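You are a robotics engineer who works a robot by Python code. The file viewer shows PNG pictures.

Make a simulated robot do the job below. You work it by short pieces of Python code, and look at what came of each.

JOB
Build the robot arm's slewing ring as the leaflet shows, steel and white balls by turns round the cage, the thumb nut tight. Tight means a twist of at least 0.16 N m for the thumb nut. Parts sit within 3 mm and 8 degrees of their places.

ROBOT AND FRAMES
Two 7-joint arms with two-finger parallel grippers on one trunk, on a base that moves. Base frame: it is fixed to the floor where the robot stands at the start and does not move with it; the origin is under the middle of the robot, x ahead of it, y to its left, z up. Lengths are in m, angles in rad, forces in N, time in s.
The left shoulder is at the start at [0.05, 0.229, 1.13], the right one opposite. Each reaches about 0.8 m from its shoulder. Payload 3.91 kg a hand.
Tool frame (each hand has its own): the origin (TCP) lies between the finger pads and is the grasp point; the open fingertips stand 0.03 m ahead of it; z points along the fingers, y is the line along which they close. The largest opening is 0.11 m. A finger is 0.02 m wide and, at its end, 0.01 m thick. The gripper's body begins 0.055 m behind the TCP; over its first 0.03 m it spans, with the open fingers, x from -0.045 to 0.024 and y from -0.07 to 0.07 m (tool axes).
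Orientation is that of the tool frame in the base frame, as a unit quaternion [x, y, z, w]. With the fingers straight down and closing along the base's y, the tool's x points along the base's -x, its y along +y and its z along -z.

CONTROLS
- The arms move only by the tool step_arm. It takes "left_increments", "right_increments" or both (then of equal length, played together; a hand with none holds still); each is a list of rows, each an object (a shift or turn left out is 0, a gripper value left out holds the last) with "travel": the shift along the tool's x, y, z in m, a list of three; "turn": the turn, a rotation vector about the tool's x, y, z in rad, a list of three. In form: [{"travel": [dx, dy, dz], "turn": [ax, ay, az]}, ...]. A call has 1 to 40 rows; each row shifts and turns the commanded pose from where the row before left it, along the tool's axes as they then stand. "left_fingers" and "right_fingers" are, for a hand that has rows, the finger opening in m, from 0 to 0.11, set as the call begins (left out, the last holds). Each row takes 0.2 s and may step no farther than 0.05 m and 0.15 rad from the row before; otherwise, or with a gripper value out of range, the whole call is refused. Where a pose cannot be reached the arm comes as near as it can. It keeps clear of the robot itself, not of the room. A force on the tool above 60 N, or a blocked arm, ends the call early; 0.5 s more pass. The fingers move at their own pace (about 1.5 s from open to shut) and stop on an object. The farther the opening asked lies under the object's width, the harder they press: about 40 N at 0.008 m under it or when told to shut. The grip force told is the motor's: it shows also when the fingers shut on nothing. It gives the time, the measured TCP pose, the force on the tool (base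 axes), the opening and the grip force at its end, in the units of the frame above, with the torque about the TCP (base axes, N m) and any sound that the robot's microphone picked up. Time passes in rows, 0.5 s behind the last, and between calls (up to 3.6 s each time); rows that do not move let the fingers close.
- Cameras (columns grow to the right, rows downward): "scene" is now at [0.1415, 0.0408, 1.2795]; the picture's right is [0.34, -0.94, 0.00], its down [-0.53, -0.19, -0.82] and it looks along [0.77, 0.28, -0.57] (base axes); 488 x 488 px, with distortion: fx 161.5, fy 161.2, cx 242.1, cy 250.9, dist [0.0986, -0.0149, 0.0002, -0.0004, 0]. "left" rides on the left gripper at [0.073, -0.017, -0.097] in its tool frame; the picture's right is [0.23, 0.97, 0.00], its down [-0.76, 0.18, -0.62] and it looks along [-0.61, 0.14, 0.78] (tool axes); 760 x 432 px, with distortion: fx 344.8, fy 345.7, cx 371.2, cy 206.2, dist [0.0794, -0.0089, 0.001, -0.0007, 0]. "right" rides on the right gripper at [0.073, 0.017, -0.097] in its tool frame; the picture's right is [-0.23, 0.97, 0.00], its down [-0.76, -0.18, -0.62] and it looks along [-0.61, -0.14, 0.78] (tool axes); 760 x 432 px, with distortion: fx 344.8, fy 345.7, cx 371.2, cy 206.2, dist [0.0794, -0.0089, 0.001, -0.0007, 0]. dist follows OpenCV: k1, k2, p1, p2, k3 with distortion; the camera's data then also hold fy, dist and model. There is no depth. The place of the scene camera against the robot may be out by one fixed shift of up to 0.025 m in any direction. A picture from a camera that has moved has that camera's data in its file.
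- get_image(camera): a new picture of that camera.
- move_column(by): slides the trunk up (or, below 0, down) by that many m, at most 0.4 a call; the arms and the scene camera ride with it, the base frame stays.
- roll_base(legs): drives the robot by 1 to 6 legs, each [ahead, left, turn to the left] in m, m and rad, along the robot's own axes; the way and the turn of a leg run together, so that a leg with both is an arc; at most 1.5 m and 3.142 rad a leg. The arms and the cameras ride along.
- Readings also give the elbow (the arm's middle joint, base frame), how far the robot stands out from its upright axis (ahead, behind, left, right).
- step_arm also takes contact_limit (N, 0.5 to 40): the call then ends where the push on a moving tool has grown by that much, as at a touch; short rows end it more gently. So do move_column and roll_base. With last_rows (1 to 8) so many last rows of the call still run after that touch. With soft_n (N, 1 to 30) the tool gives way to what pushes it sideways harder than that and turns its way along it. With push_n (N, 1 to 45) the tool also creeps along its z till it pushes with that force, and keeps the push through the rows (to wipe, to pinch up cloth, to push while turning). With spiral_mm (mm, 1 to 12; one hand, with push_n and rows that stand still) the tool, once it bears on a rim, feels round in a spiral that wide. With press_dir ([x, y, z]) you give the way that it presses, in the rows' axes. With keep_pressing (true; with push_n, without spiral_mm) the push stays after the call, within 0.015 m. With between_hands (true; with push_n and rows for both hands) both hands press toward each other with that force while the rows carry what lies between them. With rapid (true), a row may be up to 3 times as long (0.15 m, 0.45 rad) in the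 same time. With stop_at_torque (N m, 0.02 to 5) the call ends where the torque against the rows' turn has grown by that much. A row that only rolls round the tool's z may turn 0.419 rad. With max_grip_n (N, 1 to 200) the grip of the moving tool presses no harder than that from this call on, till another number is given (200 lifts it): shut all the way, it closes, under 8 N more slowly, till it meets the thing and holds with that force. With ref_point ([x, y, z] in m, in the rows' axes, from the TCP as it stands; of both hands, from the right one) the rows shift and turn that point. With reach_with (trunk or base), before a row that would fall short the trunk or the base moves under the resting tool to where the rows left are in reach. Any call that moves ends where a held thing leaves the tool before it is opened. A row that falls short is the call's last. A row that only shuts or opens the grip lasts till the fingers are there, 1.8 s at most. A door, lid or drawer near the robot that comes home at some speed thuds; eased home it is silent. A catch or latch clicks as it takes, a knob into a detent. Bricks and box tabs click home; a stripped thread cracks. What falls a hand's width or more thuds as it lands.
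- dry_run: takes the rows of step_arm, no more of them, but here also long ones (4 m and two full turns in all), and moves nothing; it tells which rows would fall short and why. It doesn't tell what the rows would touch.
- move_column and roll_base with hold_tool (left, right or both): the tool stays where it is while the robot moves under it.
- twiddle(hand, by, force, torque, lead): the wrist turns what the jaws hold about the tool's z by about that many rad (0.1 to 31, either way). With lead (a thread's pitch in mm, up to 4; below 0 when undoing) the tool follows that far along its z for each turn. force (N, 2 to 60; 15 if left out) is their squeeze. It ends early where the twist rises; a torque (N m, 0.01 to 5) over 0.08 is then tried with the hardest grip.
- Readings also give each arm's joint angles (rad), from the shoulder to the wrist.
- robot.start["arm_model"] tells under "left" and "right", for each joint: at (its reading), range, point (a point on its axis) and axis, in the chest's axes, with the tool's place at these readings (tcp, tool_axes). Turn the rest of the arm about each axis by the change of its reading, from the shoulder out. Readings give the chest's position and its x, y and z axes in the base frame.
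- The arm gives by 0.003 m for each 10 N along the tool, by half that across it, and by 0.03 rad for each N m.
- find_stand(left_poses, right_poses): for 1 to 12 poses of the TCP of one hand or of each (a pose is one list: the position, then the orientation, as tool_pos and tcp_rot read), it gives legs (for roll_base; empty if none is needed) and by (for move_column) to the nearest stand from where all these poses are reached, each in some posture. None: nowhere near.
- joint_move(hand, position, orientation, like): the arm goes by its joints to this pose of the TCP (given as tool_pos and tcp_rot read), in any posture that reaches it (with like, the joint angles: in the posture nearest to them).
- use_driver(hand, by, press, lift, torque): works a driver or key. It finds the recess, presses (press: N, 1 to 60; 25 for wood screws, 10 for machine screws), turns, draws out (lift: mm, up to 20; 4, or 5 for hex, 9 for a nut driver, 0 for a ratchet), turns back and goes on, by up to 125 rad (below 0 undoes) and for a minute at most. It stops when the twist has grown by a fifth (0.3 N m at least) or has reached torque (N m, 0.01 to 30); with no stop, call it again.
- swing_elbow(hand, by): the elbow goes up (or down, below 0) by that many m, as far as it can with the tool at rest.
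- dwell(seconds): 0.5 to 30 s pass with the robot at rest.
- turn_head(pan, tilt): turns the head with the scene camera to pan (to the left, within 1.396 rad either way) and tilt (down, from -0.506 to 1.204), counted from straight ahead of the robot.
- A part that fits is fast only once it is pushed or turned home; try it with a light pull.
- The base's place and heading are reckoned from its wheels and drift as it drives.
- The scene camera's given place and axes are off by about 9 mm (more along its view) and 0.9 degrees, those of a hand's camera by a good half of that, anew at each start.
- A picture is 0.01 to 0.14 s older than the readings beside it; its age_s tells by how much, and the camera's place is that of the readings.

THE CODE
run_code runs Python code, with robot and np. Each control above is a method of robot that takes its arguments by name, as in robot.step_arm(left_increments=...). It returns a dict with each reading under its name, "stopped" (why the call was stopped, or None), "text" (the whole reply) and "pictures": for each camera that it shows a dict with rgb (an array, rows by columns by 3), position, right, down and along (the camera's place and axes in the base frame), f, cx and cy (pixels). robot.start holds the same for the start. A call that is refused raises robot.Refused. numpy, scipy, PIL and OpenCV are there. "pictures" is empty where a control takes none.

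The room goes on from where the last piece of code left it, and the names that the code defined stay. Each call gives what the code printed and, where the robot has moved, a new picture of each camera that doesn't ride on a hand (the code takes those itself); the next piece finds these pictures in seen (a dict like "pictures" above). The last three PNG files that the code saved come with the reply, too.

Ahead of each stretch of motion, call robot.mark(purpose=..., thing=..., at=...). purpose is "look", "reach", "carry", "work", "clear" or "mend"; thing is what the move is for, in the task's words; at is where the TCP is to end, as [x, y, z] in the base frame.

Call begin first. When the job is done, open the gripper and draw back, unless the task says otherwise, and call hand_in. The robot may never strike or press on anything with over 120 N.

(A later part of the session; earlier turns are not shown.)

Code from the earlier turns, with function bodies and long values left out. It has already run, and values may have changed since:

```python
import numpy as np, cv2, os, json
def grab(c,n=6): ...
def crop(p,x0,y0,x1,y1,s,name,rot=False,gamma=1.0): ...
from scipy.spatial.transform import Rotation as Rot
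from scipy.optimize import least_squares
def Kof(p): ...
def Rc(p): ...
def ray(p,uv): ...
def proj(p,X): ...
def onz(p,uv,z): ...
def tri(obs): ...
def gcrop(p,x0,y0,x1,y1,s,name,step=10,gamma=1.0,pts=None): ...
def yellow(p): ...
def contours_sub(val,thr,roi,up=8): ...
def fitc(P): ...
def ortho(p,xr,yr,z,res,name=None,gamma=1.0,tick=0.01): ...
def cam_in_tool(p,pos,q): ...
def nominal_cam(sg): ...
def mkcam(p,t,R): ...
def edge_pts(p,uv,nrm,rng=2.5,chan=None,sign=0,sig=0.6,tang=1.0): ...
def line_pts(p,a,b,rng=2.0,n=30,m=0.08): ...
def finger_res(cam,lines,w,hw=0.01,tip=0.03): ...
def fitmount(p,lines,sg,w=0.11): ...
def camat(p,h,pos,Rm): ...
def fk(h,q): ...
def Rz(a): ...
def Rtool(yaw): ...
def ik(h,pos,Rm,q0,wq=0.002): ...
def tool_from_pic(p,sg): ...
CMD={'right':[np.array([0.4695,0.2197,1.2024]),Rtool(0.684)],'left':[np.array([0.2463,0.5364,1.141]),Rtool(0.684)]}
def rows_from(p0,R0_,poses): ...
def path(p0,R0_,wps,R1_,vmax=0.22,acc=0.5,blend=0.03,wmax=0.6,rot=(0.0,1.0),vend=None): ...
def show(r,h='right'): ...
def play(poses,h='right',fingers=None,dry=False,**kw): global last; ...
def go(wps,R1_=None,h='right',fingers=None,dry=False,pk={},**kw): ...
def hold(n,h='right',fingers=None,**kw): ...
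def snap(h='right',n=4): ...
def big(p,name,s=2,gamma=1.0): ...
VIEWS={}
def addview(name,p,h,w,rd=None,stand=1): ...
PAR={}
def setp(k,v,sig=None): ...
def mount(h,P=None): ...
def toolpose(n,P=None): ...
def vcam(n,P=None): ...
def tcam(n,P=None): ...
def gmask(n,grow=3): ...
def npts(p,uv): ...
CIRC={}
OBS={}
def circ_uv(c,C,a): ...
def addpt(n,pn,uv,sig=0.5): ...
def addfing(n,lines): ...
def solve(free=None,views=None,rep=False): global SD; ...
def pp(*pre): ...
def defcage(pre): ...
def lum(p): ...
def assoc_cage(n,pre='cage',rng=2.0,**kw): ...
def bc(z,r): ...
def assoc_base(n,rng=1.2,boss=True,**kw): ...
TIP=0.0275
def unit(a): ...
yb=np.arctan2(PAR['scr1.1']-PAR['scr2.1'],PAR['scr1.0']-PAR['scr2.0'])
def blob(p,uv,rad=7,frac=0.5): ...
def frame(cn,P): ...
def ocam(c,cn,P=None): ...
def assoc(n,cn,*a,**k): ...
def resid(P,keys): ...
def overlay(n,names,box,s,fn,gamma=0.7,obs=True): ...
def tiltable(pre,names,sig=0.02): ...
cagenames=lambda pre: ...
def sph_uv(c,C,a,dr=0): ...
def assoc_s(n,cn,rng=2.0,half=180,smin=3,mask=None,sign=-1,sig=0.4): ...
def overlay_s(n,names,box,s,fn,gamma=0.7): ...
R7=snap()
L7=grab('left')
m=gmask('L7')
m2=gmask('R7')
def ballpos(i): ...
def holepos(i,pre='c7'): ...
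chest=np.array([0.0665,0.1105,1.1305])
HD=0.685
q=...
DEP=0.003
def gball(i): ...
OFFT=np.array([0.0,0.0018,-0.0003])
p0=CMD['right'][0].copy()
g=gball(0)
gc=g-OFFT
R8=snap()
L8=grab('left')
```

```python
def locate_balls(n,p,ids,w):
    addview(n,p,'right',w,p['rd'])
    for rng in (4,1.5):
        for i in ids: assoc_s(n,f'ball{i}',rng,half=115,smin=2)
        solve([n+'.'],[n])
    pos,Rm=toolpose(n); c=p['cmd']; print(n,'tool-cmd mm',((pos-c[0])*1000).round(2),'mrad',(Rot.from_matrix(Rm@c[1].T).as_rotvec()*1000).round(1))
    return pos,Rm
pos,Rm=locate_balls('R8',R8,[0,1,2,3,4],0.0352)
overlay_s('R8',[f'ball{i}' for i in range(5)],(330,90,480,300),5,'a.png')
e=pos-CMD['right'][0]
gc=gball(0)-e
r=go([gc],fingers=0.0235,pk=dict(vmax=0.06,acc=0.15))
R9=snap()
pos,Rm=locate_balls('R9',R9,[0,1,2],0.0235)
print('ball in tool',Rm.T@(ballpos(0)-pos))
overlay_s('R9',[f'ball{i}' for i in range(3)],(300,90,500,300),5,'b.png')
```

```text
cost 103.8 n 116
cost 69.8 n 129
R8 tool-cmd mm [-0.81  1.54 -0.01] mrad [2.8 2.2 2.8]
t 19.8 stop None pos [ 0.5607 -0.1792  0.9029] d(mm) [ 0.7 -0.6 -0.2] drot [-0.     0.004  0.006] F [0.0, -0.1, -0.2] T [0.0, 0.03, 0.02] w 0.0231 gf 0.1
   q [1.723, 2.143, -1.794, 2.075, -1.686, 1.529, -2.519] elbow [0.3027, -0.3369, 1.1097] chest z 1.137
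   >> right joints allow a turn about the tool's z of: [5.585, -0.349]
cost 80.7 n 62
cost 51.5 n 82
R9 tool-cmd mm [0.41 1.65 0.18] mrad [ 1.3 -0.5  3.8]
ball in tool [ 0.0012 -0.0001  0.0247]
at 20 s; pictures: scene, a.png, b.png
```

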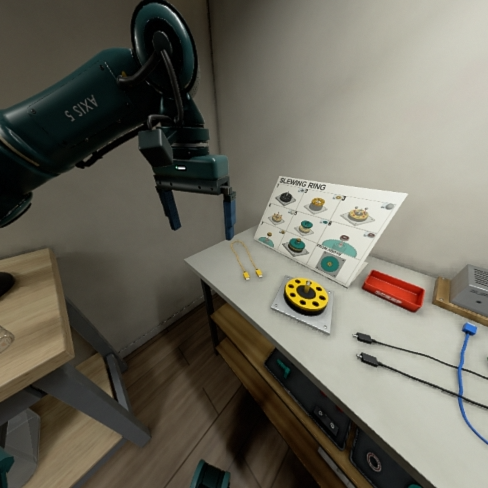

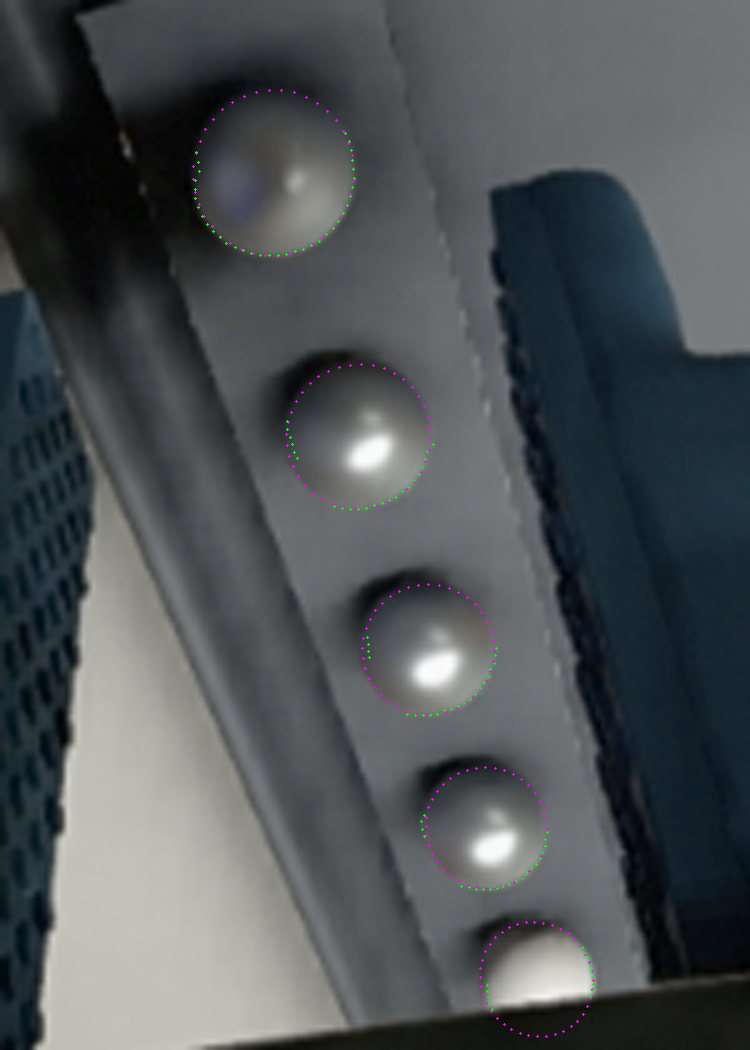

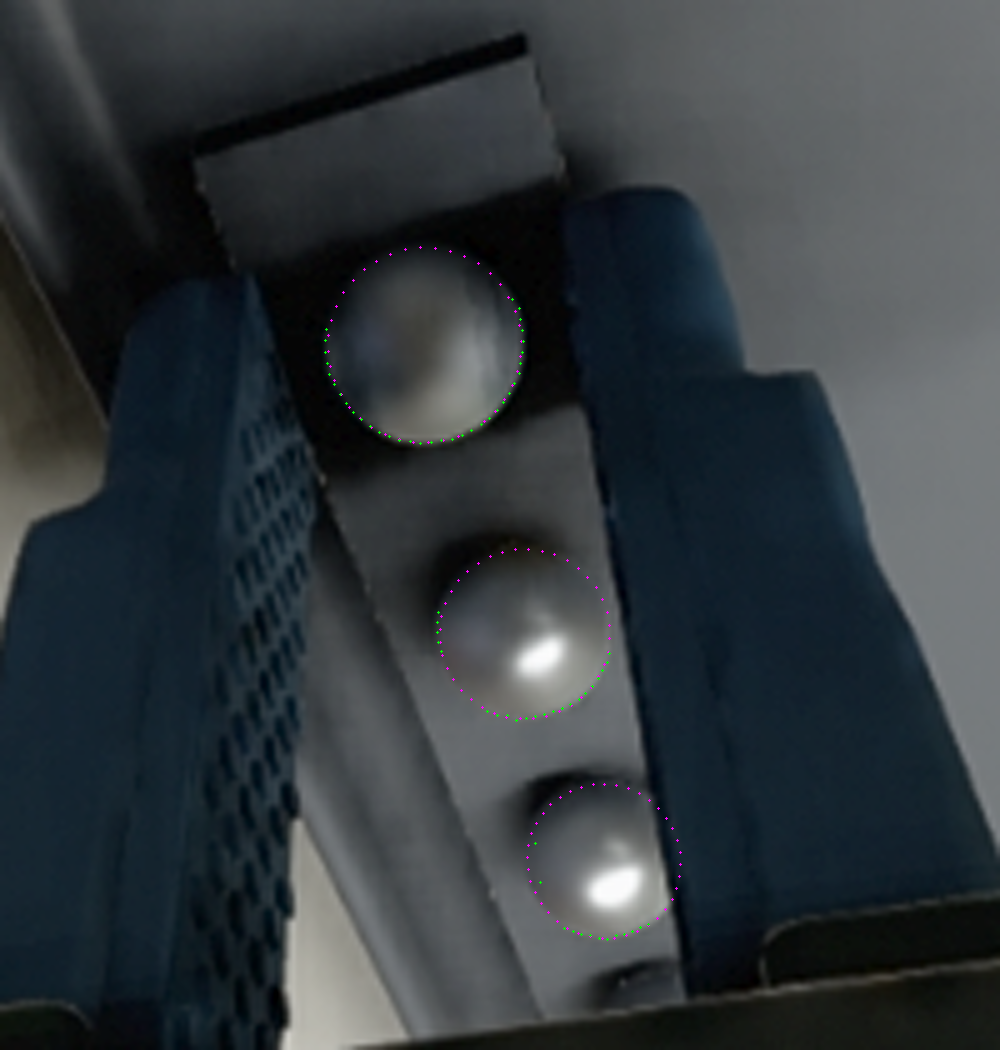

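```python
r=hold(1,fingers=0.0,max_grip_n=12)
R10=snap()
def inhand_ball(n,p,x0=(0.001,0,0.0247),fn=None):
    """ball centre in the tool frame; y is fixed by the jaws"""
    addview(n,p,'right',p['rd']['right_grip_width'],p['rd']); c=tcam(n); X=np.array(x0,float); r0=PAR['row.r']
    for rng in (5,2):
        a=np.radians(np.r_[np.linspace(-60,60,25),np.linspace(135,225,12)])
        C=(*X,r0); v=X-c['position']; D=np.linalg.norm(v); v/=D
        e1=np.cross(v,[0,0,-1.]); e1/=np.linalg.norm(e1); e2=np.cross(e1,v)
        f=lambda dr:proj(c,c['position']+np.cos(np.arcsin((r0+dr)/D))*v+(r0+dr)/D*(np.outer(np.cos(a),e2)+np.outer(np.sin(a),e1)))
        uv=f(0); nr=f(1e-4)-uv; nr/=np.linalg.norm(nr,axis=1,keepdims=True)
        q,s=edge_pts(p,uv,nr,rng,None,0,tang=0.5); q=q[s>3]; d=ray(c,q)
        def res(x):
            v=x-c['position']; D=np.linalg.norm(v)
            return np.r_[(np.arccos(d@v/D)-np.arcsin(r0/D))*345,x[1]/0.0003*0.4,(x[2]-x0[2])/0.001*0.4]
        X=least_squares(res,X,loss='soft_l1',f_scale=0.4,x_scale=1e-3).x
    if fn: gcrop(p,330,110,440,210,8,fn,gamma=0.6,pts=np.r_[q])
    print('in hand mm',(X*1000).round(2),'n',len(q),'rms',np.std(res(X)[:-2]).round(2)); return X
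X=inhand_ball('R10',R10,fn='a.png')
```

```text
t 20.7 stop None pos [ 0.5607 -0.1794  0.9029] d(mm) [ 0.7 -0.8 -0.2] drot [-0.     0.004  0.006] F [0.0, -0.2, 0.6] T [-0.02, 0.0, 0.02] w 0.0148 gf 9.9
   q [1.723, 2.143, -1.794, 2.075, -1.686, 1.529, -2.519] elbow [0.3027, -0.3369, 1.1097] chest z 1.137
   >> right joints allow a turn about the tool's z of: [5.585, -0.349]
in hand mm [-4.71 -0.85 33.31] n 35 rms 0.61
at 21 s; pictures: scene, a.png
```

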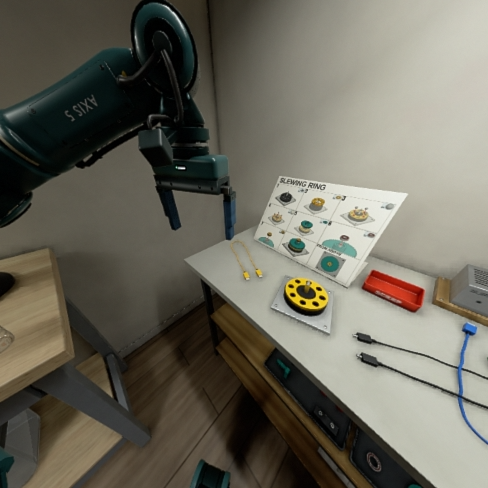

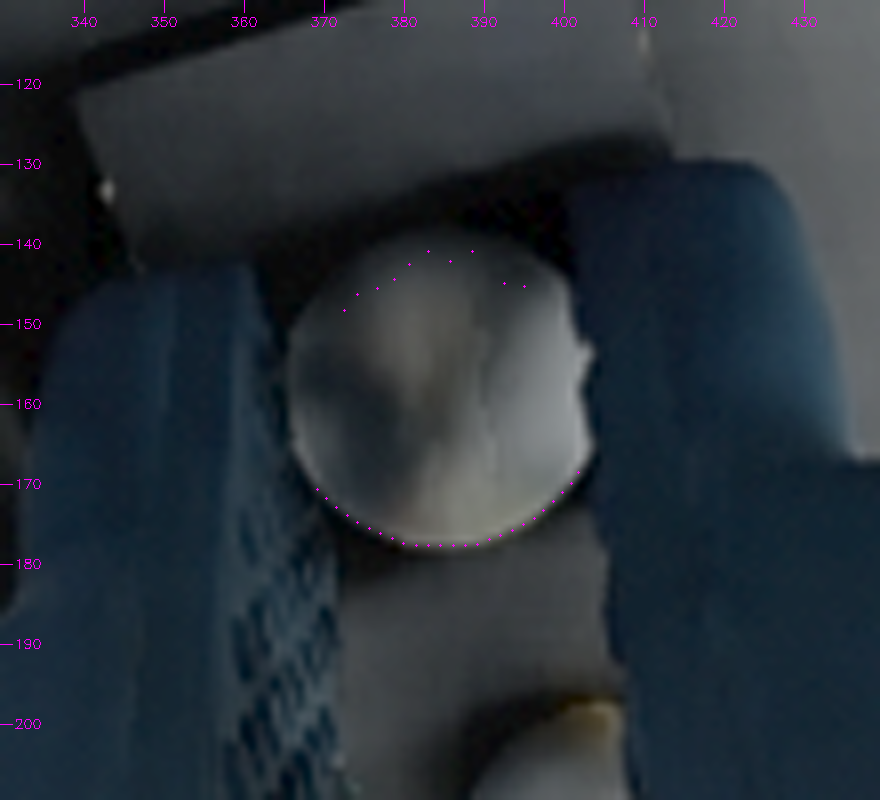

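```python
def inhand_ball(n,p,x0=(0.001,0,0.0247),fn=None):
    if n not in VIEWS: addview(n,p,'right',p['rd']['right_grip_width'],p['rd'])
    c=tcam(n); X=np.array(x0,float); r0=PAR['row.r']
    for rng in (5,2):
        a=np.radians(np.linspace(-60,60,30))
        v=X-c['position']; D=np.linalg.norm(v); v/=D
        e1=np.cross(v,[0,0,-1.]); e1/=np.linalg.norm(e1); e2=np.cross(e1,v)
        f=lambda dr:proj(c,c['position']+np.cos(np.arcsin((r0+dr)/D))*v+(r0+dr)/D*(np.outer(np.cos(a),e2)+np.outer(np.sin(a),e1)))
        uv=f(0); nr=f(1e-4)-uv; nr/=np.linalg.norm(nr,axis=1,keepdims=True)
        q,s=edge_pts(p,uv,nr,rng,None,0,tang=0.5); q=q[s>3]; d=ray(c,q)
        def res(x):
            v=np.r_[x,x0[2]]-c['position']; D=np.linalg.norm(v)
            return (np.arccos(d@v/D)-np.arcsin(r0/D))*345
        X=np.r_[least_squares(res,X[:2],loss='soft_l1',f_scale=0.4,x_scale=1e-3).x,x0[2]]
    if fn: gcrop(p,330,110,440,210,8,fn,gamma=0.6,pts=np.r_[q])
    print('in hand mm',(X*1000).round(2),'n',len(q),'rms',np.std(res(X[:2])).round(2)); return X
XB=inhand_ball('R10',R10)
OFFB=np.array([0.0002,0.0008,0.0012])
Rb=Rtool(yb)
def place_cmd(hi,XB,gap):
    """commanded TCP that has the ball over hole hi with the fingertips gap above the cage"""
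    h=holepos(hi); t=h-Rb@XB; t[2]=h[2]+gap+TIP
    return t-OFFB
def carry_ball(tg,zc=1.0):
    p0=CMD['right'][0].copy()
    return go([np.r_[p0[:2],0.975],np.r_[tg[:2],zc],tg],Rb,pk=dict(vmax=0.24,acc=0.35,blend=[0.055,0.04],rot=(0.1,0.85)))
tg=place_cmd(0,XB,0.0075)
robot.mark(purpose='carry',thing='steel ball',at=(place_cmd(0,XB,0.0008)+OFFB).round(4).tolist())
r=carry_ball(tg)
R11=snap(); L11=grab('left'); big(R11,'a.png',gamma=0.6); gcrop(L11,0,0,260,200,4,'b.png',gamma=0.7)
```

```text
in hand mm [ 1.24  0.04 24.7 ] n 30 rms 0.21
t 25.0 stop None pos [0.5235 0.4465 0.9384] d(mm) [-0.2  0.5  0.6] drot [ 0.  0. -0.] F [-0.7, 0.5, -0.3] T [-0.01, 0.01, -0.01] w 0.0148 gf 9.7
   q [1.597, 0.129, -1.646, 1.019, -1.511, 1.525, -2.086] elbow [0.5023, 0.1465, 1.1403] chest z 1.1344
   >> right joints allow a turn about the tool's z of: [5.061, -0.873]
at 25 s; pictures: scene, a.png, b.png
```

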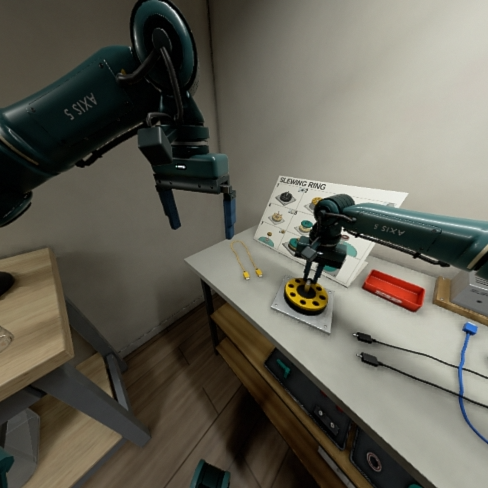

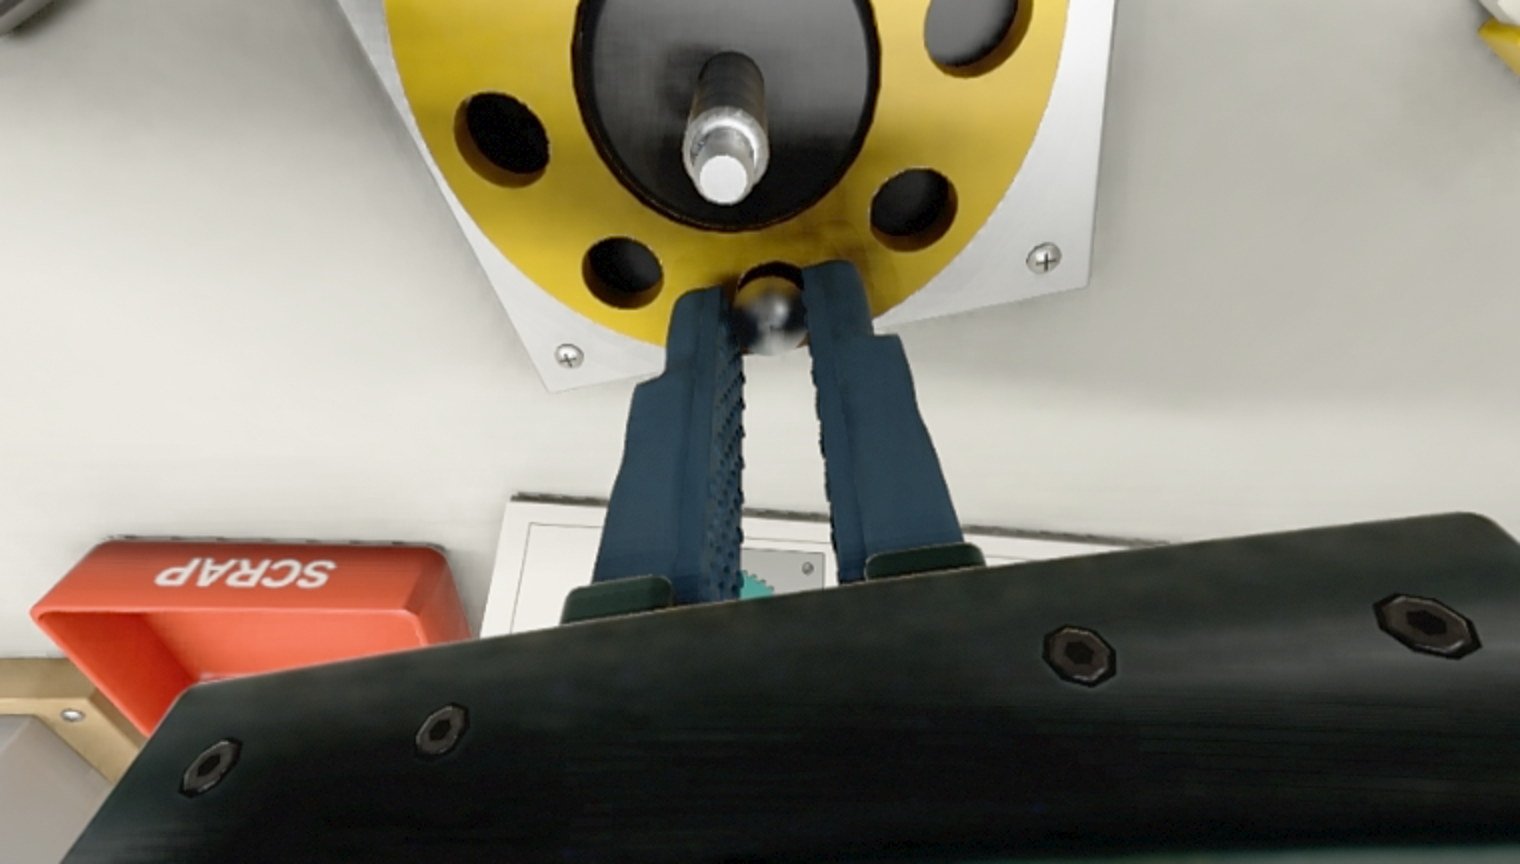

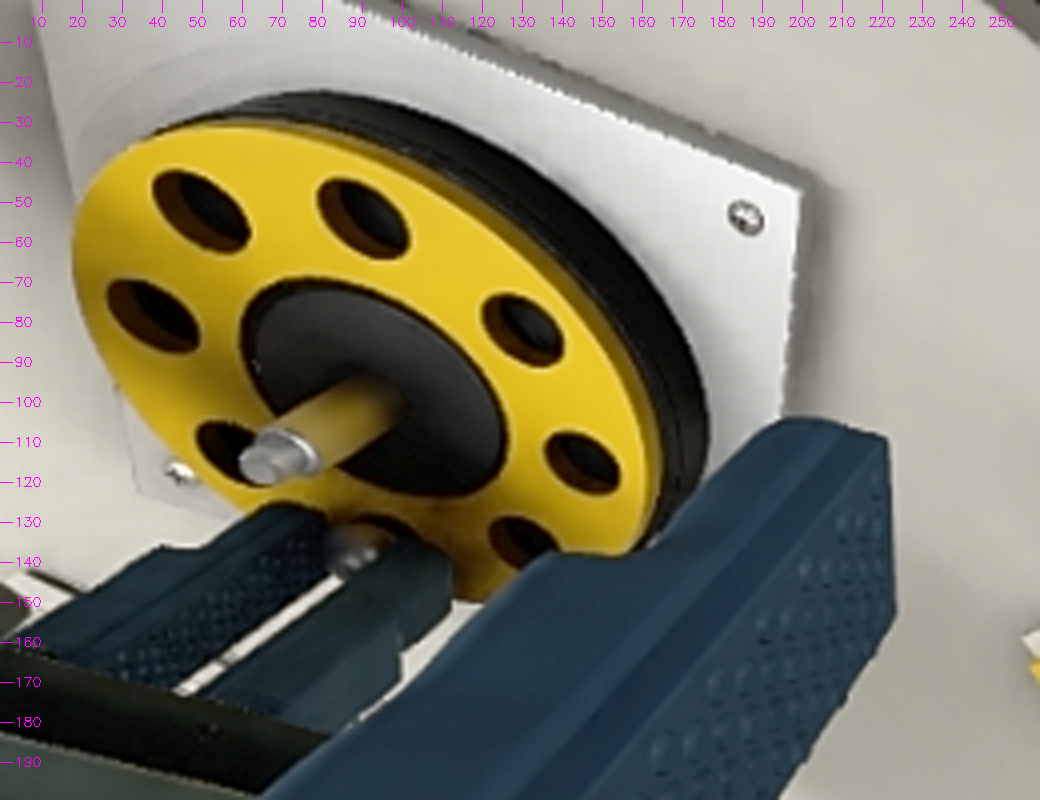

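```python
FILLED=[]
def post_mask(n,m=None):
    m=gmask(n) if m is None else m; c=vcam(n); a=np.linspace(0,2*np.pi,16)
    pts=np.r_[circ_uv(c,(PAR['base.x'],PAR['base.y'],0.904,0.008),a),circ_uv(c,(PAR['base.x'],PAR['base.y'],0.947,0.0075),a)]
    if np.abs(pts).max()<3000: cv2.fillConvexPoly(m,cv2.convexHull(np.round(pts).astype(np.int32)),1)
    return m
def locate_cage(n,p,held=True,pre='c7',fn=None):
    addview(n,p,'right',p['rd']['right_grip_width'],p['rd'])
    m=post_mask(n)
    if held: cv2.circle(m,(385,159),25,1,-1)
    for i in FILLED:
        u=sph_uv(vcam(n),(*(holepos(i)-[0,0,0.003]),0.0105),np.linspace(0,6.28,20))
        if np.abs(u).max()<3000: cv2.fillConvexPoly(m,cv2.convexHull(np.round(u).astype(np.int32)),1)
    ch=yellow(p)
    for rng in (5,1.5):
        assoc(n,pre+'O',rng,chan=ch,sign=-1,smin=8,mask=m); assoc(n,pre+'I',rng,chan=ch,sign=1,smin=8,mask=m)
        for i in range(8): assoc(n,pre+f'H{i}',rng,chan=ch,sign=1,smin=8,mask=m,arc=None)
        solve([n+'.'],[n])
    pos,Rm=toolpose(n); c=p['cmd']; print(n,'tool-cmd mm',((pos-c[0])*1000).round(2),'mrad',(Rot.from_matrix(Rm@c[1].T).as_rotvec()*1000).round(1))
    if fn: overlay(n,cagenames(pre)+['bT'],(150,0,620,300),3,fn)
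    return pos,Rm
pos,Rm=locate_cage('R11',R11,fn='a.png')
XB=inhand_ball('R11',R11)
print('ball-hole mm',(pos+Rm@XB-holepos(0))*1000,'tip gap',(pos[2]-TIP-holepos(0)[2])*1000)
```

```text
cost 226.7 n 335
cost 227.1 n 336
R11 tool-cmd mm [-0.25 -0.62  0.82] mrad [-1.2 -1.1 -2.2]
in hand mm [ 1.41 -0.13 24.7 ] n 24 rms 0.76
ball-hole mm [-0.4887 -1.6771  9.919 ] tip gap 7.119386137371286
at 25 s; pictures: a.png
```

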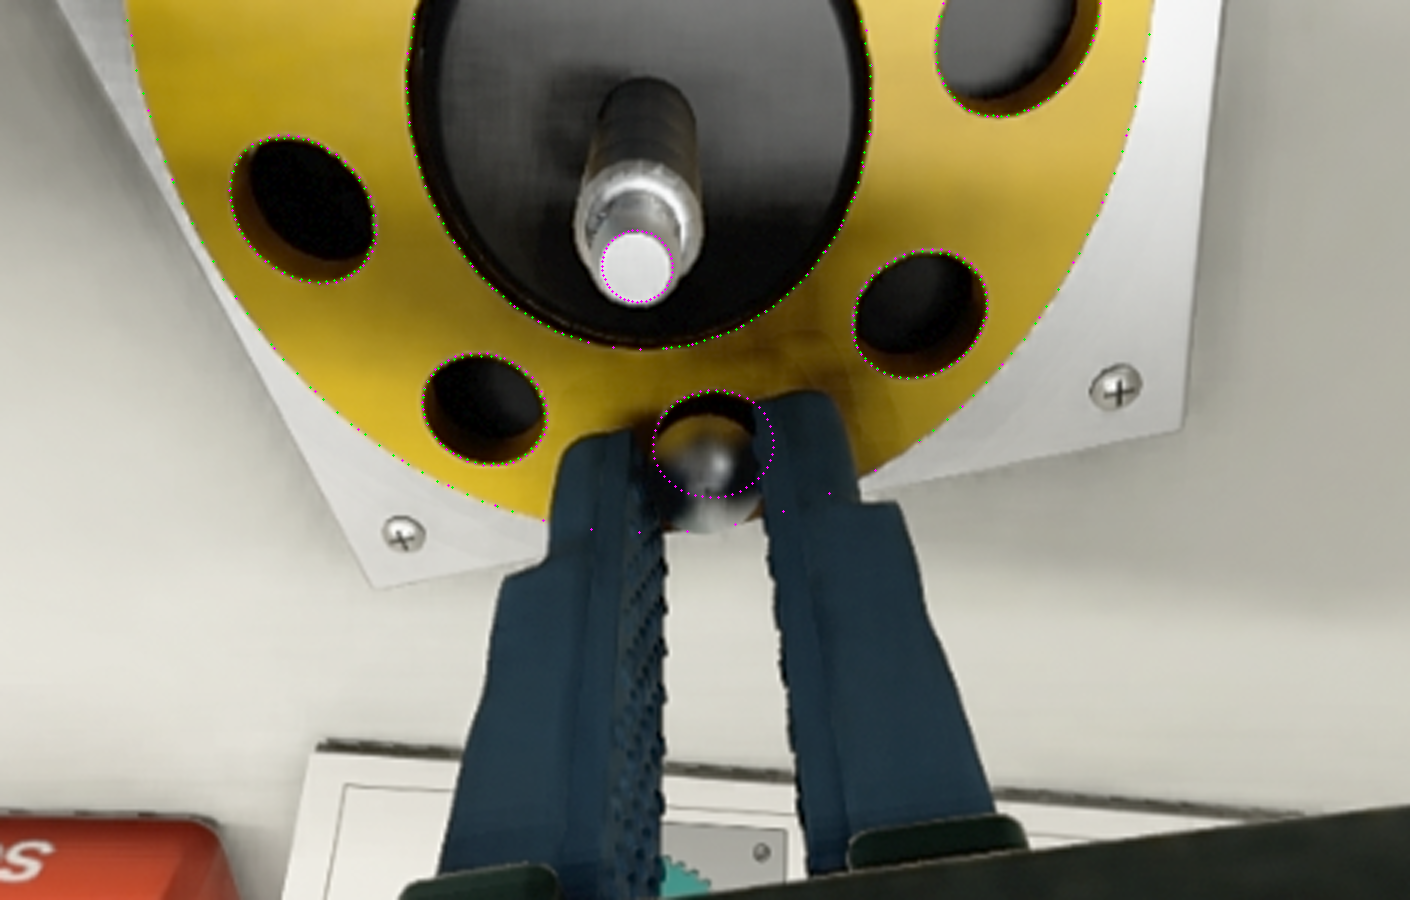

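```python
def set_down(pos,Rm,XB,hi,gap=0.0008):
    e=pos+Rm@XB-holepos(hi); d=np.array([-e[0],-e[1],-(pos[2]-TIP-holepos(hi)[2]-gap)])
    p0=CMD['right'][0].copy()
    return play([(p0+d*[0.7,0.7,0.35],Rb),(p0+d*[1,1,0.8],Rb),(p0+d,Rb)])
r=set_down(pos,Rm,XB,0)
R12=snap(); pos,Rm=locate_cage('R12',R12)
print('ball-hole mm',(pos+Rm@XB-holepos(0))*1000,'tip gap',(pos[2]-TIP-holepos(0)[2])*1000)
gcrop(R12,300,90,480,220,6,'a.png',gamma=0.6)
```

```text
t 25.9 stop None pos [0.524  0.4479 0.9315] d(mm) [-0.1  0.2 -0. ] drot [ 0.  0. -0.] F [0.5, -0.4, 0.4] T [0.01, 0.05, 0.02] w 0.0147 gf 9.9
   q [1.587, 0.12, -1.649, 1.002, -1.515, 1.515, -2.093] elbow [0.5035, 0.1458, 1.1375] chest z 1.1344
   >> right joints allow a turn about the tool's z of: [5.061, -0.873]
cost 195.5 n 331
cost 198.7 n 328
R12 tool-cmd mm [-0.24 -0.44  0.89] mrad [-1.1 -0.2 -3.3]
ball-hole mm [-0.0136  0.1795  3.6699] tip gap 0.8692813227393348
at 26 s; pictures: scene, a.png
```

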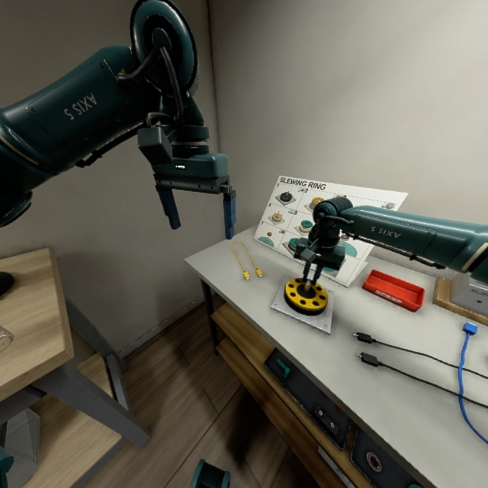

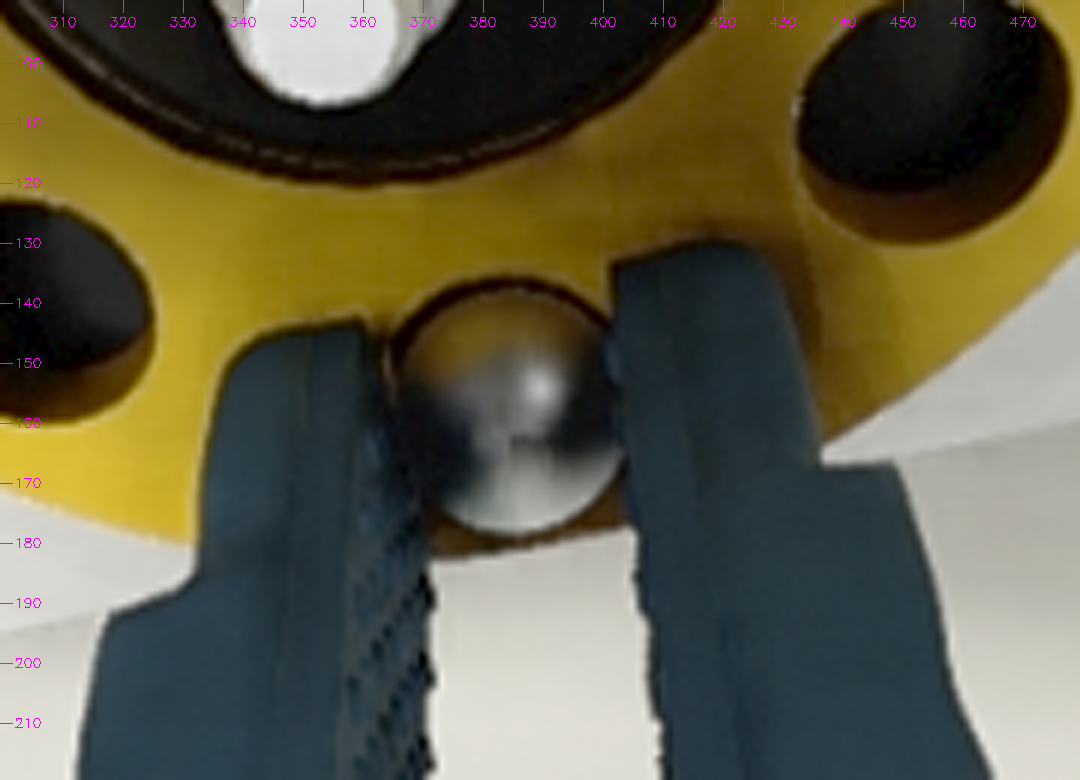

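```python
robot.mark(purpose='clear',thing='steel ball',at=CMD['right'][0].round(4).tolist())
r=hold(1,fingers=0.0235)
R13=snap(); FILLED.append(0)
gcrop(R13,300,90,480,220,6,'a.png',gamma=0.6)
pos,Rm=locate_cage('R13',R13,held=False)
def seated(n,hi,pre='c7',fn=None):
    nm=f'sb{hi}'; h=holepos(hi,pre)
    setp(nm+'.x',h[0],0.0005); setp(nm+'.y',h[1],0.0005); setp(nm+'.z',0.9013,0.005)
    CIRC[nm]=lambda P:(P[nm+'.x'],P[nm+'.y'],P[nm+'.z'],P['row.r'])
    for rng in (4,1.5):
        assoc_s(n,nm,rng,half=70,sign=0); solve([nm+'.'],[n])
    pp(nm); 
    if fn: overlay_s(n,[nm],(330,100,440,200),8,fn)
seated('R13',0,fn='b.png')
```

```text
t 26.5 stop None pos [0.5238 0.4481 0.9316] d(mm) [-0.3  0.4  0.1] drot [ 0.  0. -0.] F [0.4, -0.5, 0.9] T [0.01, -0.04, 0.02] w 0.0237 gf 0.1
   q [1.587, 0.119, -1.649, 1.002, -1.515, 1.515, -2.093] elbow [0.5035, 0.1458, 1.1375] chest z 1.1344
   >> right joints allow a turn about the tool's z of: [5.061, -0.873]
cost 227.4 n 322
cost 227.4 n 316
R13 tool-cmd mm [-0.09 -1.01  0.94] mrad [-0.3  0.1 -6.9]
cost 224.0 n 346
cost 206.8 n 346
sb0.x=522.64(0.43)  sb0.y=446.10(0.16)  sb0.z=900.82(0.70)
at 27 s; pictures: scene, a.png, b.png
```

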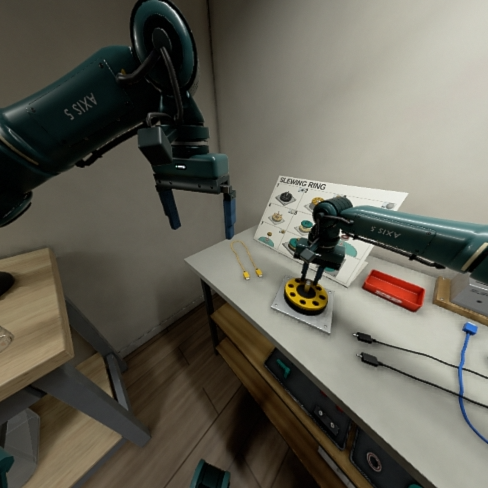

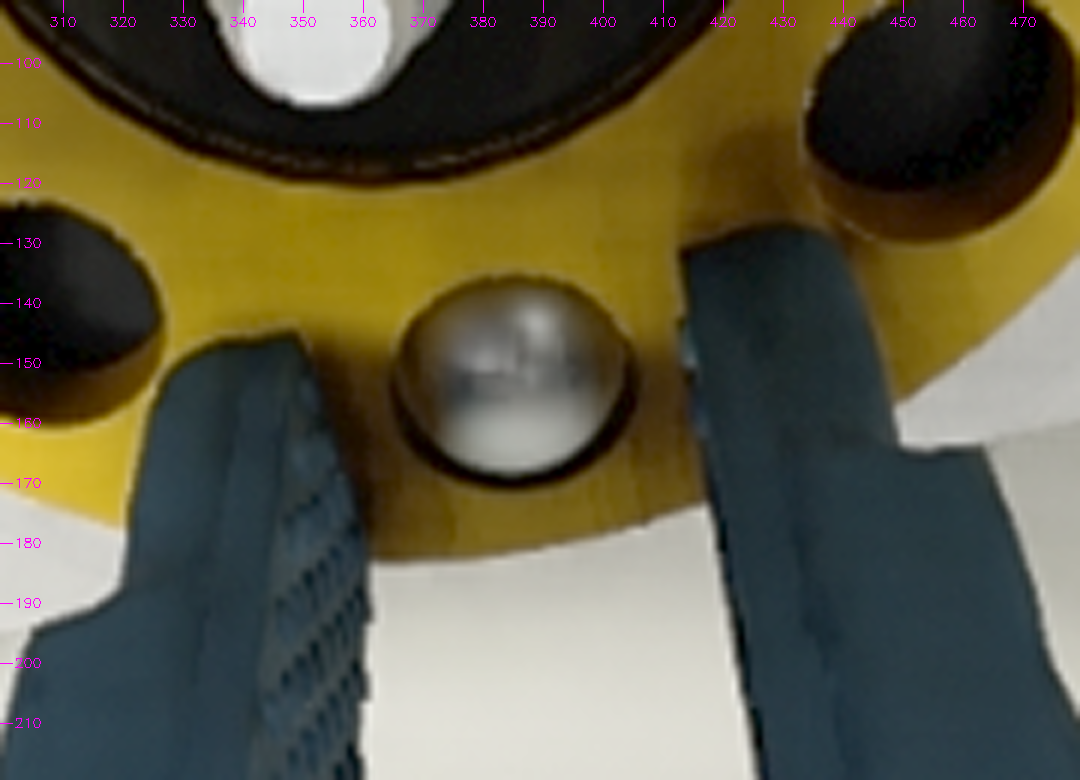

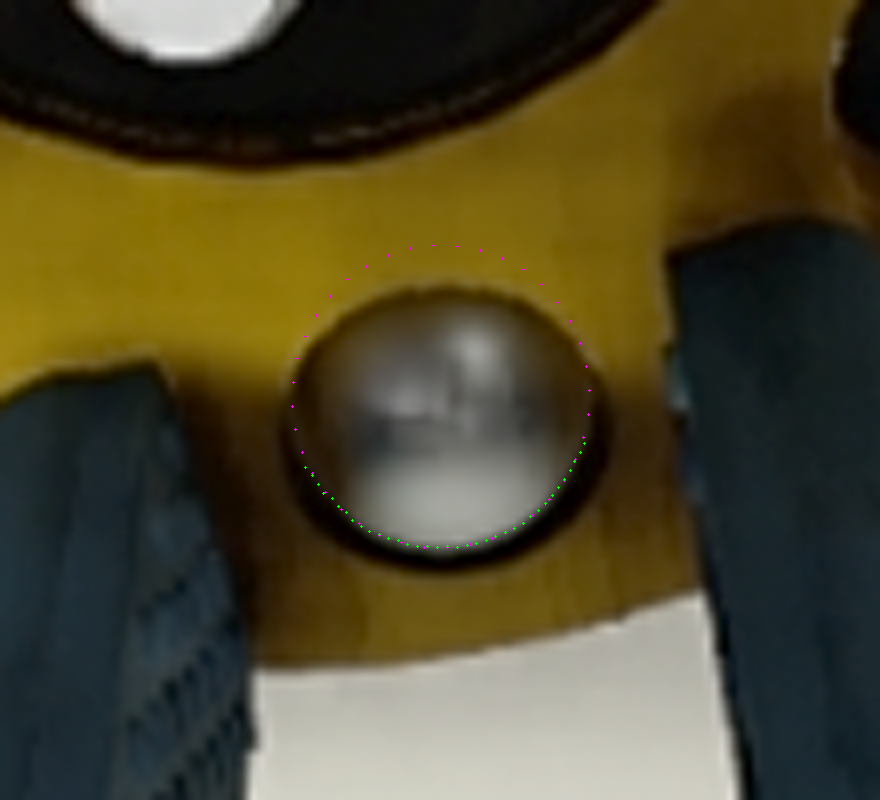

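```python
for k in [k for k in OBS if k[0]=='R13']: OBS.pop(k)
OFFT=np.array([0.0001,0.0016,0.0001]); OFFB=np.array([-0.0002,-0.0003,0.0009])
def to_ball(i,thing,release=False):
    p0=CMD['right'][0].copy(); g=gball(i); gc=g-OFFT
    robot.mark(purpose='reach',thing=thing,at=g.round(4).tolist())
    poses=path(p0,CMD['right'][1],[np.r_[p0[:2],1.0],np.r_[gc[:2],0.975],gc],Rtool(0),vmax=0.24,acc=0.35,blend=[0.04,0.05],rot=(0.15,0.85))
    r=play(poses)
    n=f'G{i}'; p=snap(); pos,Rm=locate_balls(n,p,[j for j in (i,i+1,i+2) if j<8],p['rd']['right_grip_width'])
    X=Rm.T@(ballpos(i)-pos); print('ball in tool mm',(X*1000).round(2))
    overlay_s(n,[f'ball{j}' for j in (i,i+1,i+2) if j<8],(280,80,500,300),4,'a.png')
    return X
X=to_ball(1,'steel ball')
```

```text
t 30.8 stop None pos [ 0.5918 -0.1753  0.9026] d(mm) [ 1.   0.7 -0.4] drot [0.004 0.002 0.006] F [-0.3, 0.4, 0.4] T [0.0, 0.03, 0.01] w 0.0237 gf 0.1
   q [1.702, 2.046, -1.778, 1.965, -1.658, 1.51, -2.534] elbow [0.3375, -0.3309, 1.1128] chest z 1.134
   >> right joints allow a turn about the tool's z of: [5.585, -0.349]
cost 80.9 n 78
cost 37.8 n 81
G1 tool-cmd mm [0.63 1.75 0.46] mrad [2.9 0.8 6.7]
ball in tool mm [ 0.51 -0.22 24.86]
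at 31 s; pictures: scene, a.png
```

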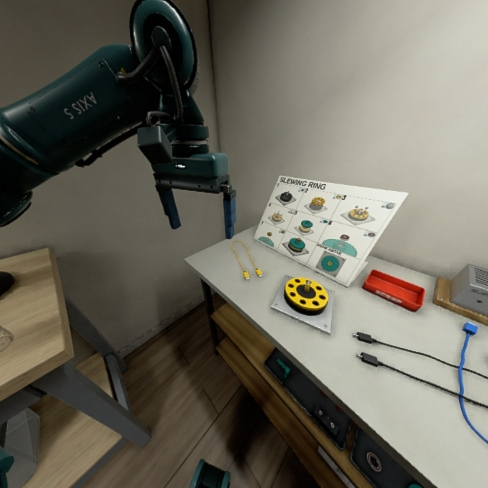

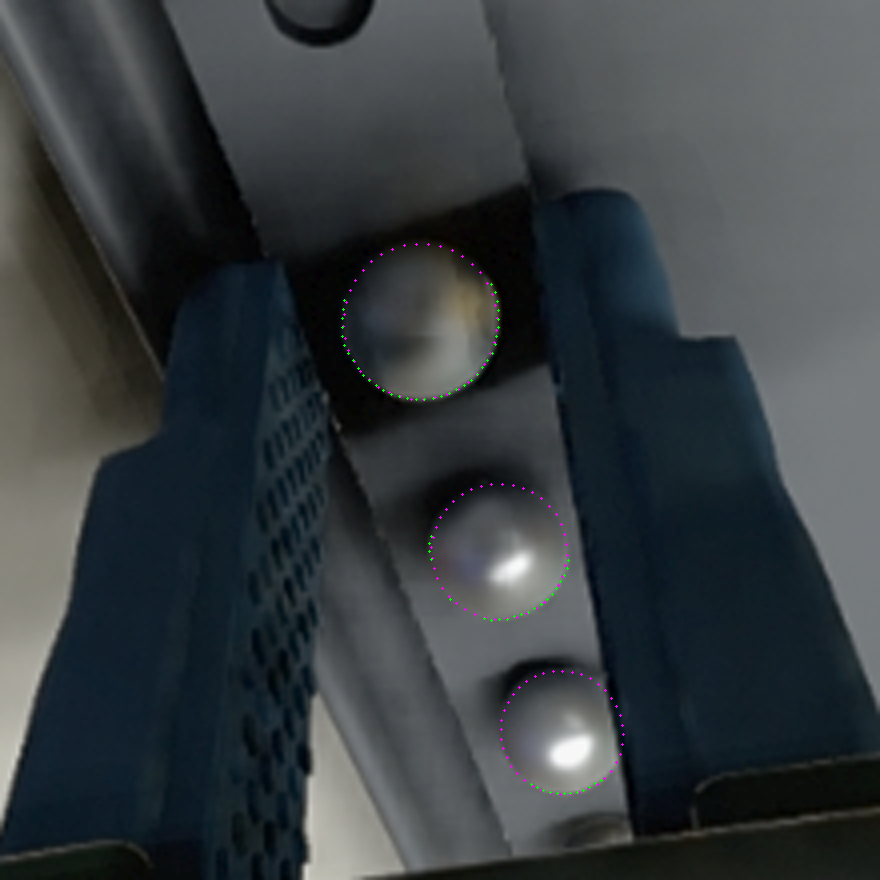

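```python
CUR='c7'; NL=[0]
def newcage(pre,old):
    for k,s in (('x',0.001),('y',0.001),('ph',0.05)): setp(pre+'.'+k,PAR[old+'.'+k],s)
    setp(pre+'.z',PAR['c7.z'],0.0001); defcage(pre)
def ballmask(n,m,pre):
    for i in FILLED:
        u=sph_uv(vcam(n),(*(holepos(i,pre)-[0,0,0.003]),0.0105),np.linspace(0,6.28,20))
        if np.abs(u).max()<3000: cv2.fillConvexPoly(m,cv2.convexHull(np.round(u).astype(np.int32)),1)
    return m
def cage_from_left(fn=None):
    global CUR
    NL[0]+=1; n=f'LL{NL[0]}'; pre=f'k{NL[0]}'; p=grab('left',3); addview(n,p,'left',0.11,last); newcage(pre,CUR)
    m=ballmask(n,post_mask(n),pre)
    addpt(n,'scr0',(186,54.2),0.7)
    for rng in (3,1.2):
        assoc(n,'bOb',rng,arc=(0,65),chan=lum(p),sign=1,bias=(n+'.b',-1),smin=15)
        assoc(n,'bT',rng,chan=lum(p),arc=(180,100),sign=0,smin=10,sig=1.0)
        assoc_cage(n,pre,rng=rng,mask=m); solve([n+'.',pre+'.'],[n])
    CUR=pre; pp(pre+'.')
    if fn: overlay(n,cagenames(pre)+['bT','bOb'],(0,0,220,170),4,fn)
    for k in [k for k in OBS if k[0]==n]: OBS.pop(k)
def holepos(i,pre=None): return np.array(CIRC[(pre or CUR)+f'H{i}'](PAR)[:3])
def grip_and_carry(i,hi,X,thing):
    global XB
    r=hold(1,fingers=0.0,max_grip_n=12)
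    assert 0.0135<r['right_grip_width']<0.0165
    XB=inhand_ball(f'GH{i}',snap(),x0=(X[0],0,X[2]))
    if abs(XB[0]-X[0])>0.001 or abs(XB[1])>0.0006: print('in-hand differs'); 
    XB[1]=0
    cage_from_left('b.png')
    robot.mark(purpose='carry',thing=thing,at=(place_cmd(hi,XB,0.0008)+OFFB).round(4).tolist())
    r=carry_ball(place_cmd(hi,XB,0.0065))
    p=snap(); pos,Rm=locate_cage(f'P{i}',p,pre=CUR,fn='a.png')
    for k in [k for k in OBS if k[0]==f'P{i}']: OBS.pop(k)
    print('ball-hole mm',(pos+Rm@XB-holepos(hi))*1000,'tip gap',(pos[2]-TIP-holepos(hi)[2])*1000)
    return pos,Rm
pos,Rm=grip_and_carry(1,2,X,'steel ball')
```

```text
t 32.1 stop None pos [ 0.5918 -0.1754  0.9025] d(mm) [ 1.   0.6 -0.5] drot [0.002 0.002 0.006] F [-0.2, 0.7, 0.1] T [0.02, 0.0, 0.0] w 0.0144 gf 9.5
   q [1.702, 2.046, -1.778, 1.965, -1.658, 1.51, -2.534] elbow [0.3375, -0.3309, 1.1128] chest z 1.134
   >> right joints allow a turn about the tool's z of: [5.585, -0.349]
in hand mm [ 0.34  0.01 24.86] n 30 rms 0.17
cost 23.8 n 341
cost 23.9 n 330
k1.x=486.19(0.12)  k1.y=426.50(0.11)  k1.ph=519.33(1.47)  k1.z=904.02(0.10)
t 36.6 stop None pos [0.4659 0.4631 0.9364] d(mm) [-0.  -0.2 -0.7] drot [-0.001 -0.002 -0.004] F [-1.1, 0.4, -0.3] T [0.0, 0.02, -0.03] w 0.0144 gf 9.6
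   q [1.593, 0.056, -1.642, 1.093, -1.52, 1.52, -1.936] elbow [0.4902, 0.1653, 1.1408] chest z 1.136
   >> right joints allow a turn about the tool's z of: [4.887, -1.047]
cost 358.7 n 362
cost 303.1 n 339
P1 tool-cmd mm [-0.21 -0.17  0.09] mrad [-1.3 -1.4 -4.6]
ball-hole mm [0.0264 0.0961 8.3314] tip gap 5.691080874891008
at 37 s; pictures: scene, b.png, a.png
```

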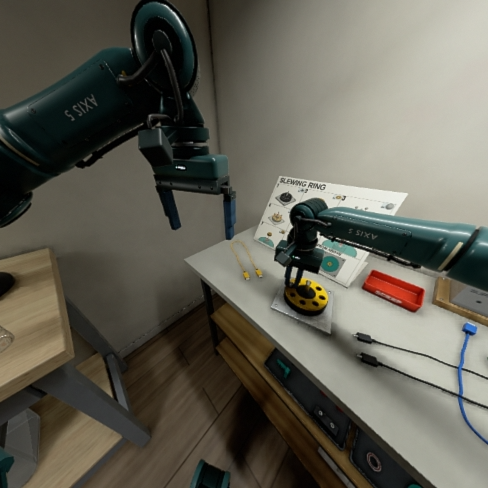

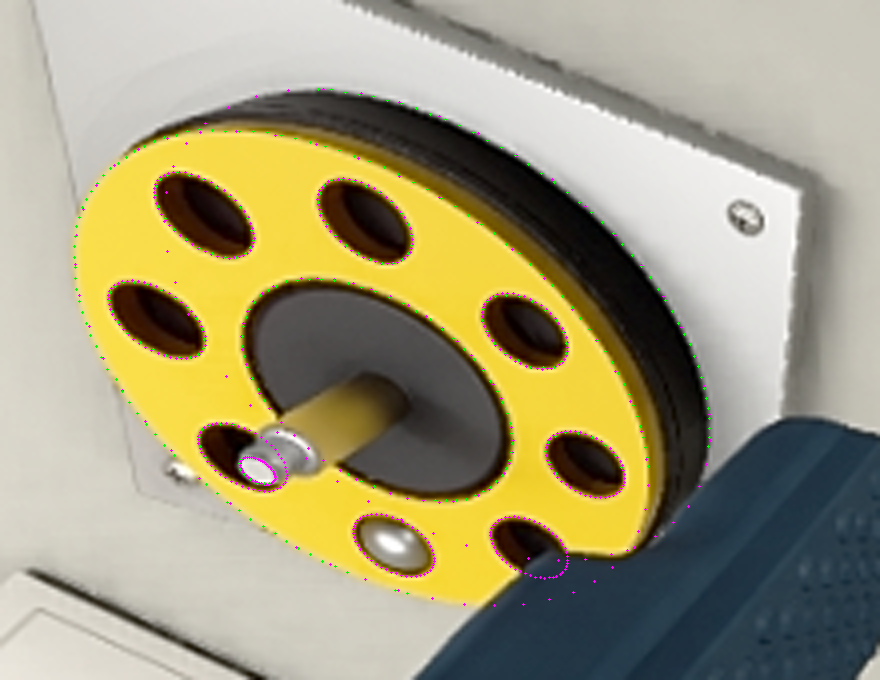

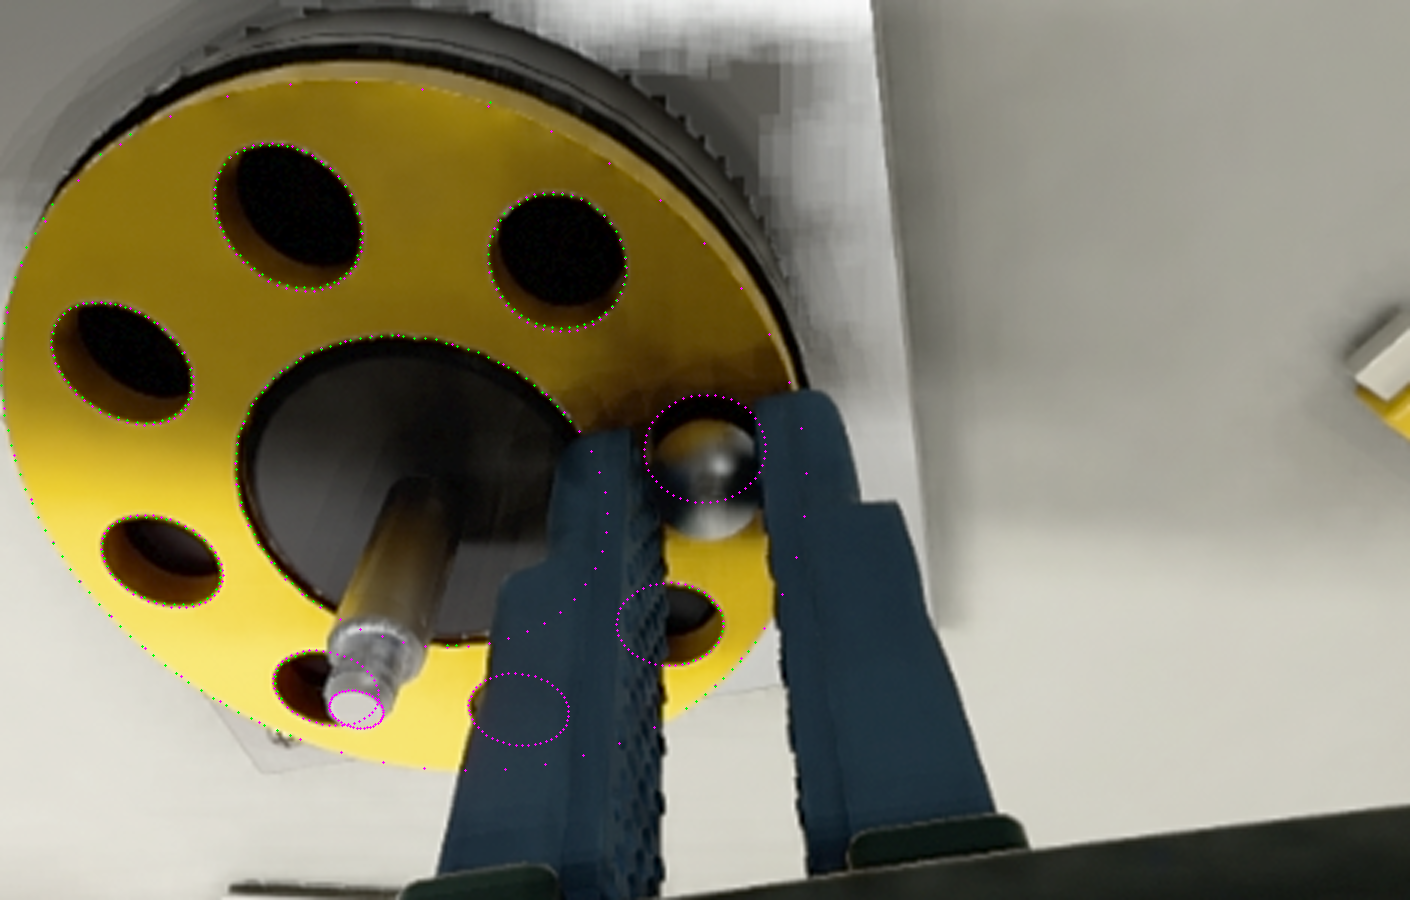

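```python
def release(hi,thing):
    robot.mark(purpose='clear',thing=thing,at=CMD['right'][0].round(4).tolist())
    r=hold(1,fingers=0.0235); FILLED.append(hi)
    p=snap(n=2); gcrop(p,300,90,480,220,4,'c.png',gamma=0.6); return p
r=set_down(pos,Rm,XB,2)
assert abs(r['right_ft_force'][2])<3
p=release(2,'steel ball')
OFFT=np.array([0.0005,0.0017,0.0004])
X=to_ball(2,'steel ball')
cage_from_left('b.png')
```

```text
t 37.3 stop None pos [0.4655 0.4639 0.9332] d(mm) [-0.4  0.7  1. ] drot [-0.001 -0.002 -0.004] F [-0.7, -0.2, 0.9] T [0.0, 0.0, 0.01] w 0.0144 gf 9.6
   q [1.588, 0.054, -1.646, 1.093, -1.524, 1.513, -1.936] elbow [0.4887, 0.164, 1.1372] chest z 1.136
   >> right joints allow a turn about the tool's z of: [4.887, -1.047]
t 37.9 stop None pos [0.4655 0.4639 0.9332] d(mm) [-0.4  0.7  1. ] drot [-0.001 -0.002 -0.004] F [-0.1, 0.4, -0.2] T [0.0, 0.01, 0.0] w 0.0238 gf 0.1
   q [1.588, 0.054, -1.646, 1.093, -1.524, 1.513, -1.936] elbow [0.4887, 0.164, 1.1372] chest z 1.136
   >> right joints allow a turn about the tool's z of: [4.887, -1.047]
t 42.3 stop None pos [ 0.6227 -0.1732  0.9019] d(mm) [ 0.5  0.2 -0.8] drot [0.    0.004 0.002] F [-0.9, -0.2, 0.8] T [0.0, 0.01, 0.0] w 0.0238 gf 0.1
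   q [1.696, 1.95, -1.787, 1.848, -1.641, 1.491, -2.553] elbow [0.363, -0.3223, 1.1181] chest z 1.1361
   >> right joints allow a turn about the tool's z of: [5.585, -0.349]
cost 62.1 n 90
cost 43.2 n 90
G2 tool-cmd mm [0.02 1.77 0.58] mrad [1.6 1.7 0.8]
ball in tool mm [-0.53 -0.1  24.67]
cost 22.7 n 326
cost 17.8 n 320
k2.x=486.22(0.12)  k2.y=426.47(0.11)  k2.ph=519.20(1.49)  k2.z=904.03(0.10)
at 42 s; pictures: scene, c.png, a.png, b.png
```

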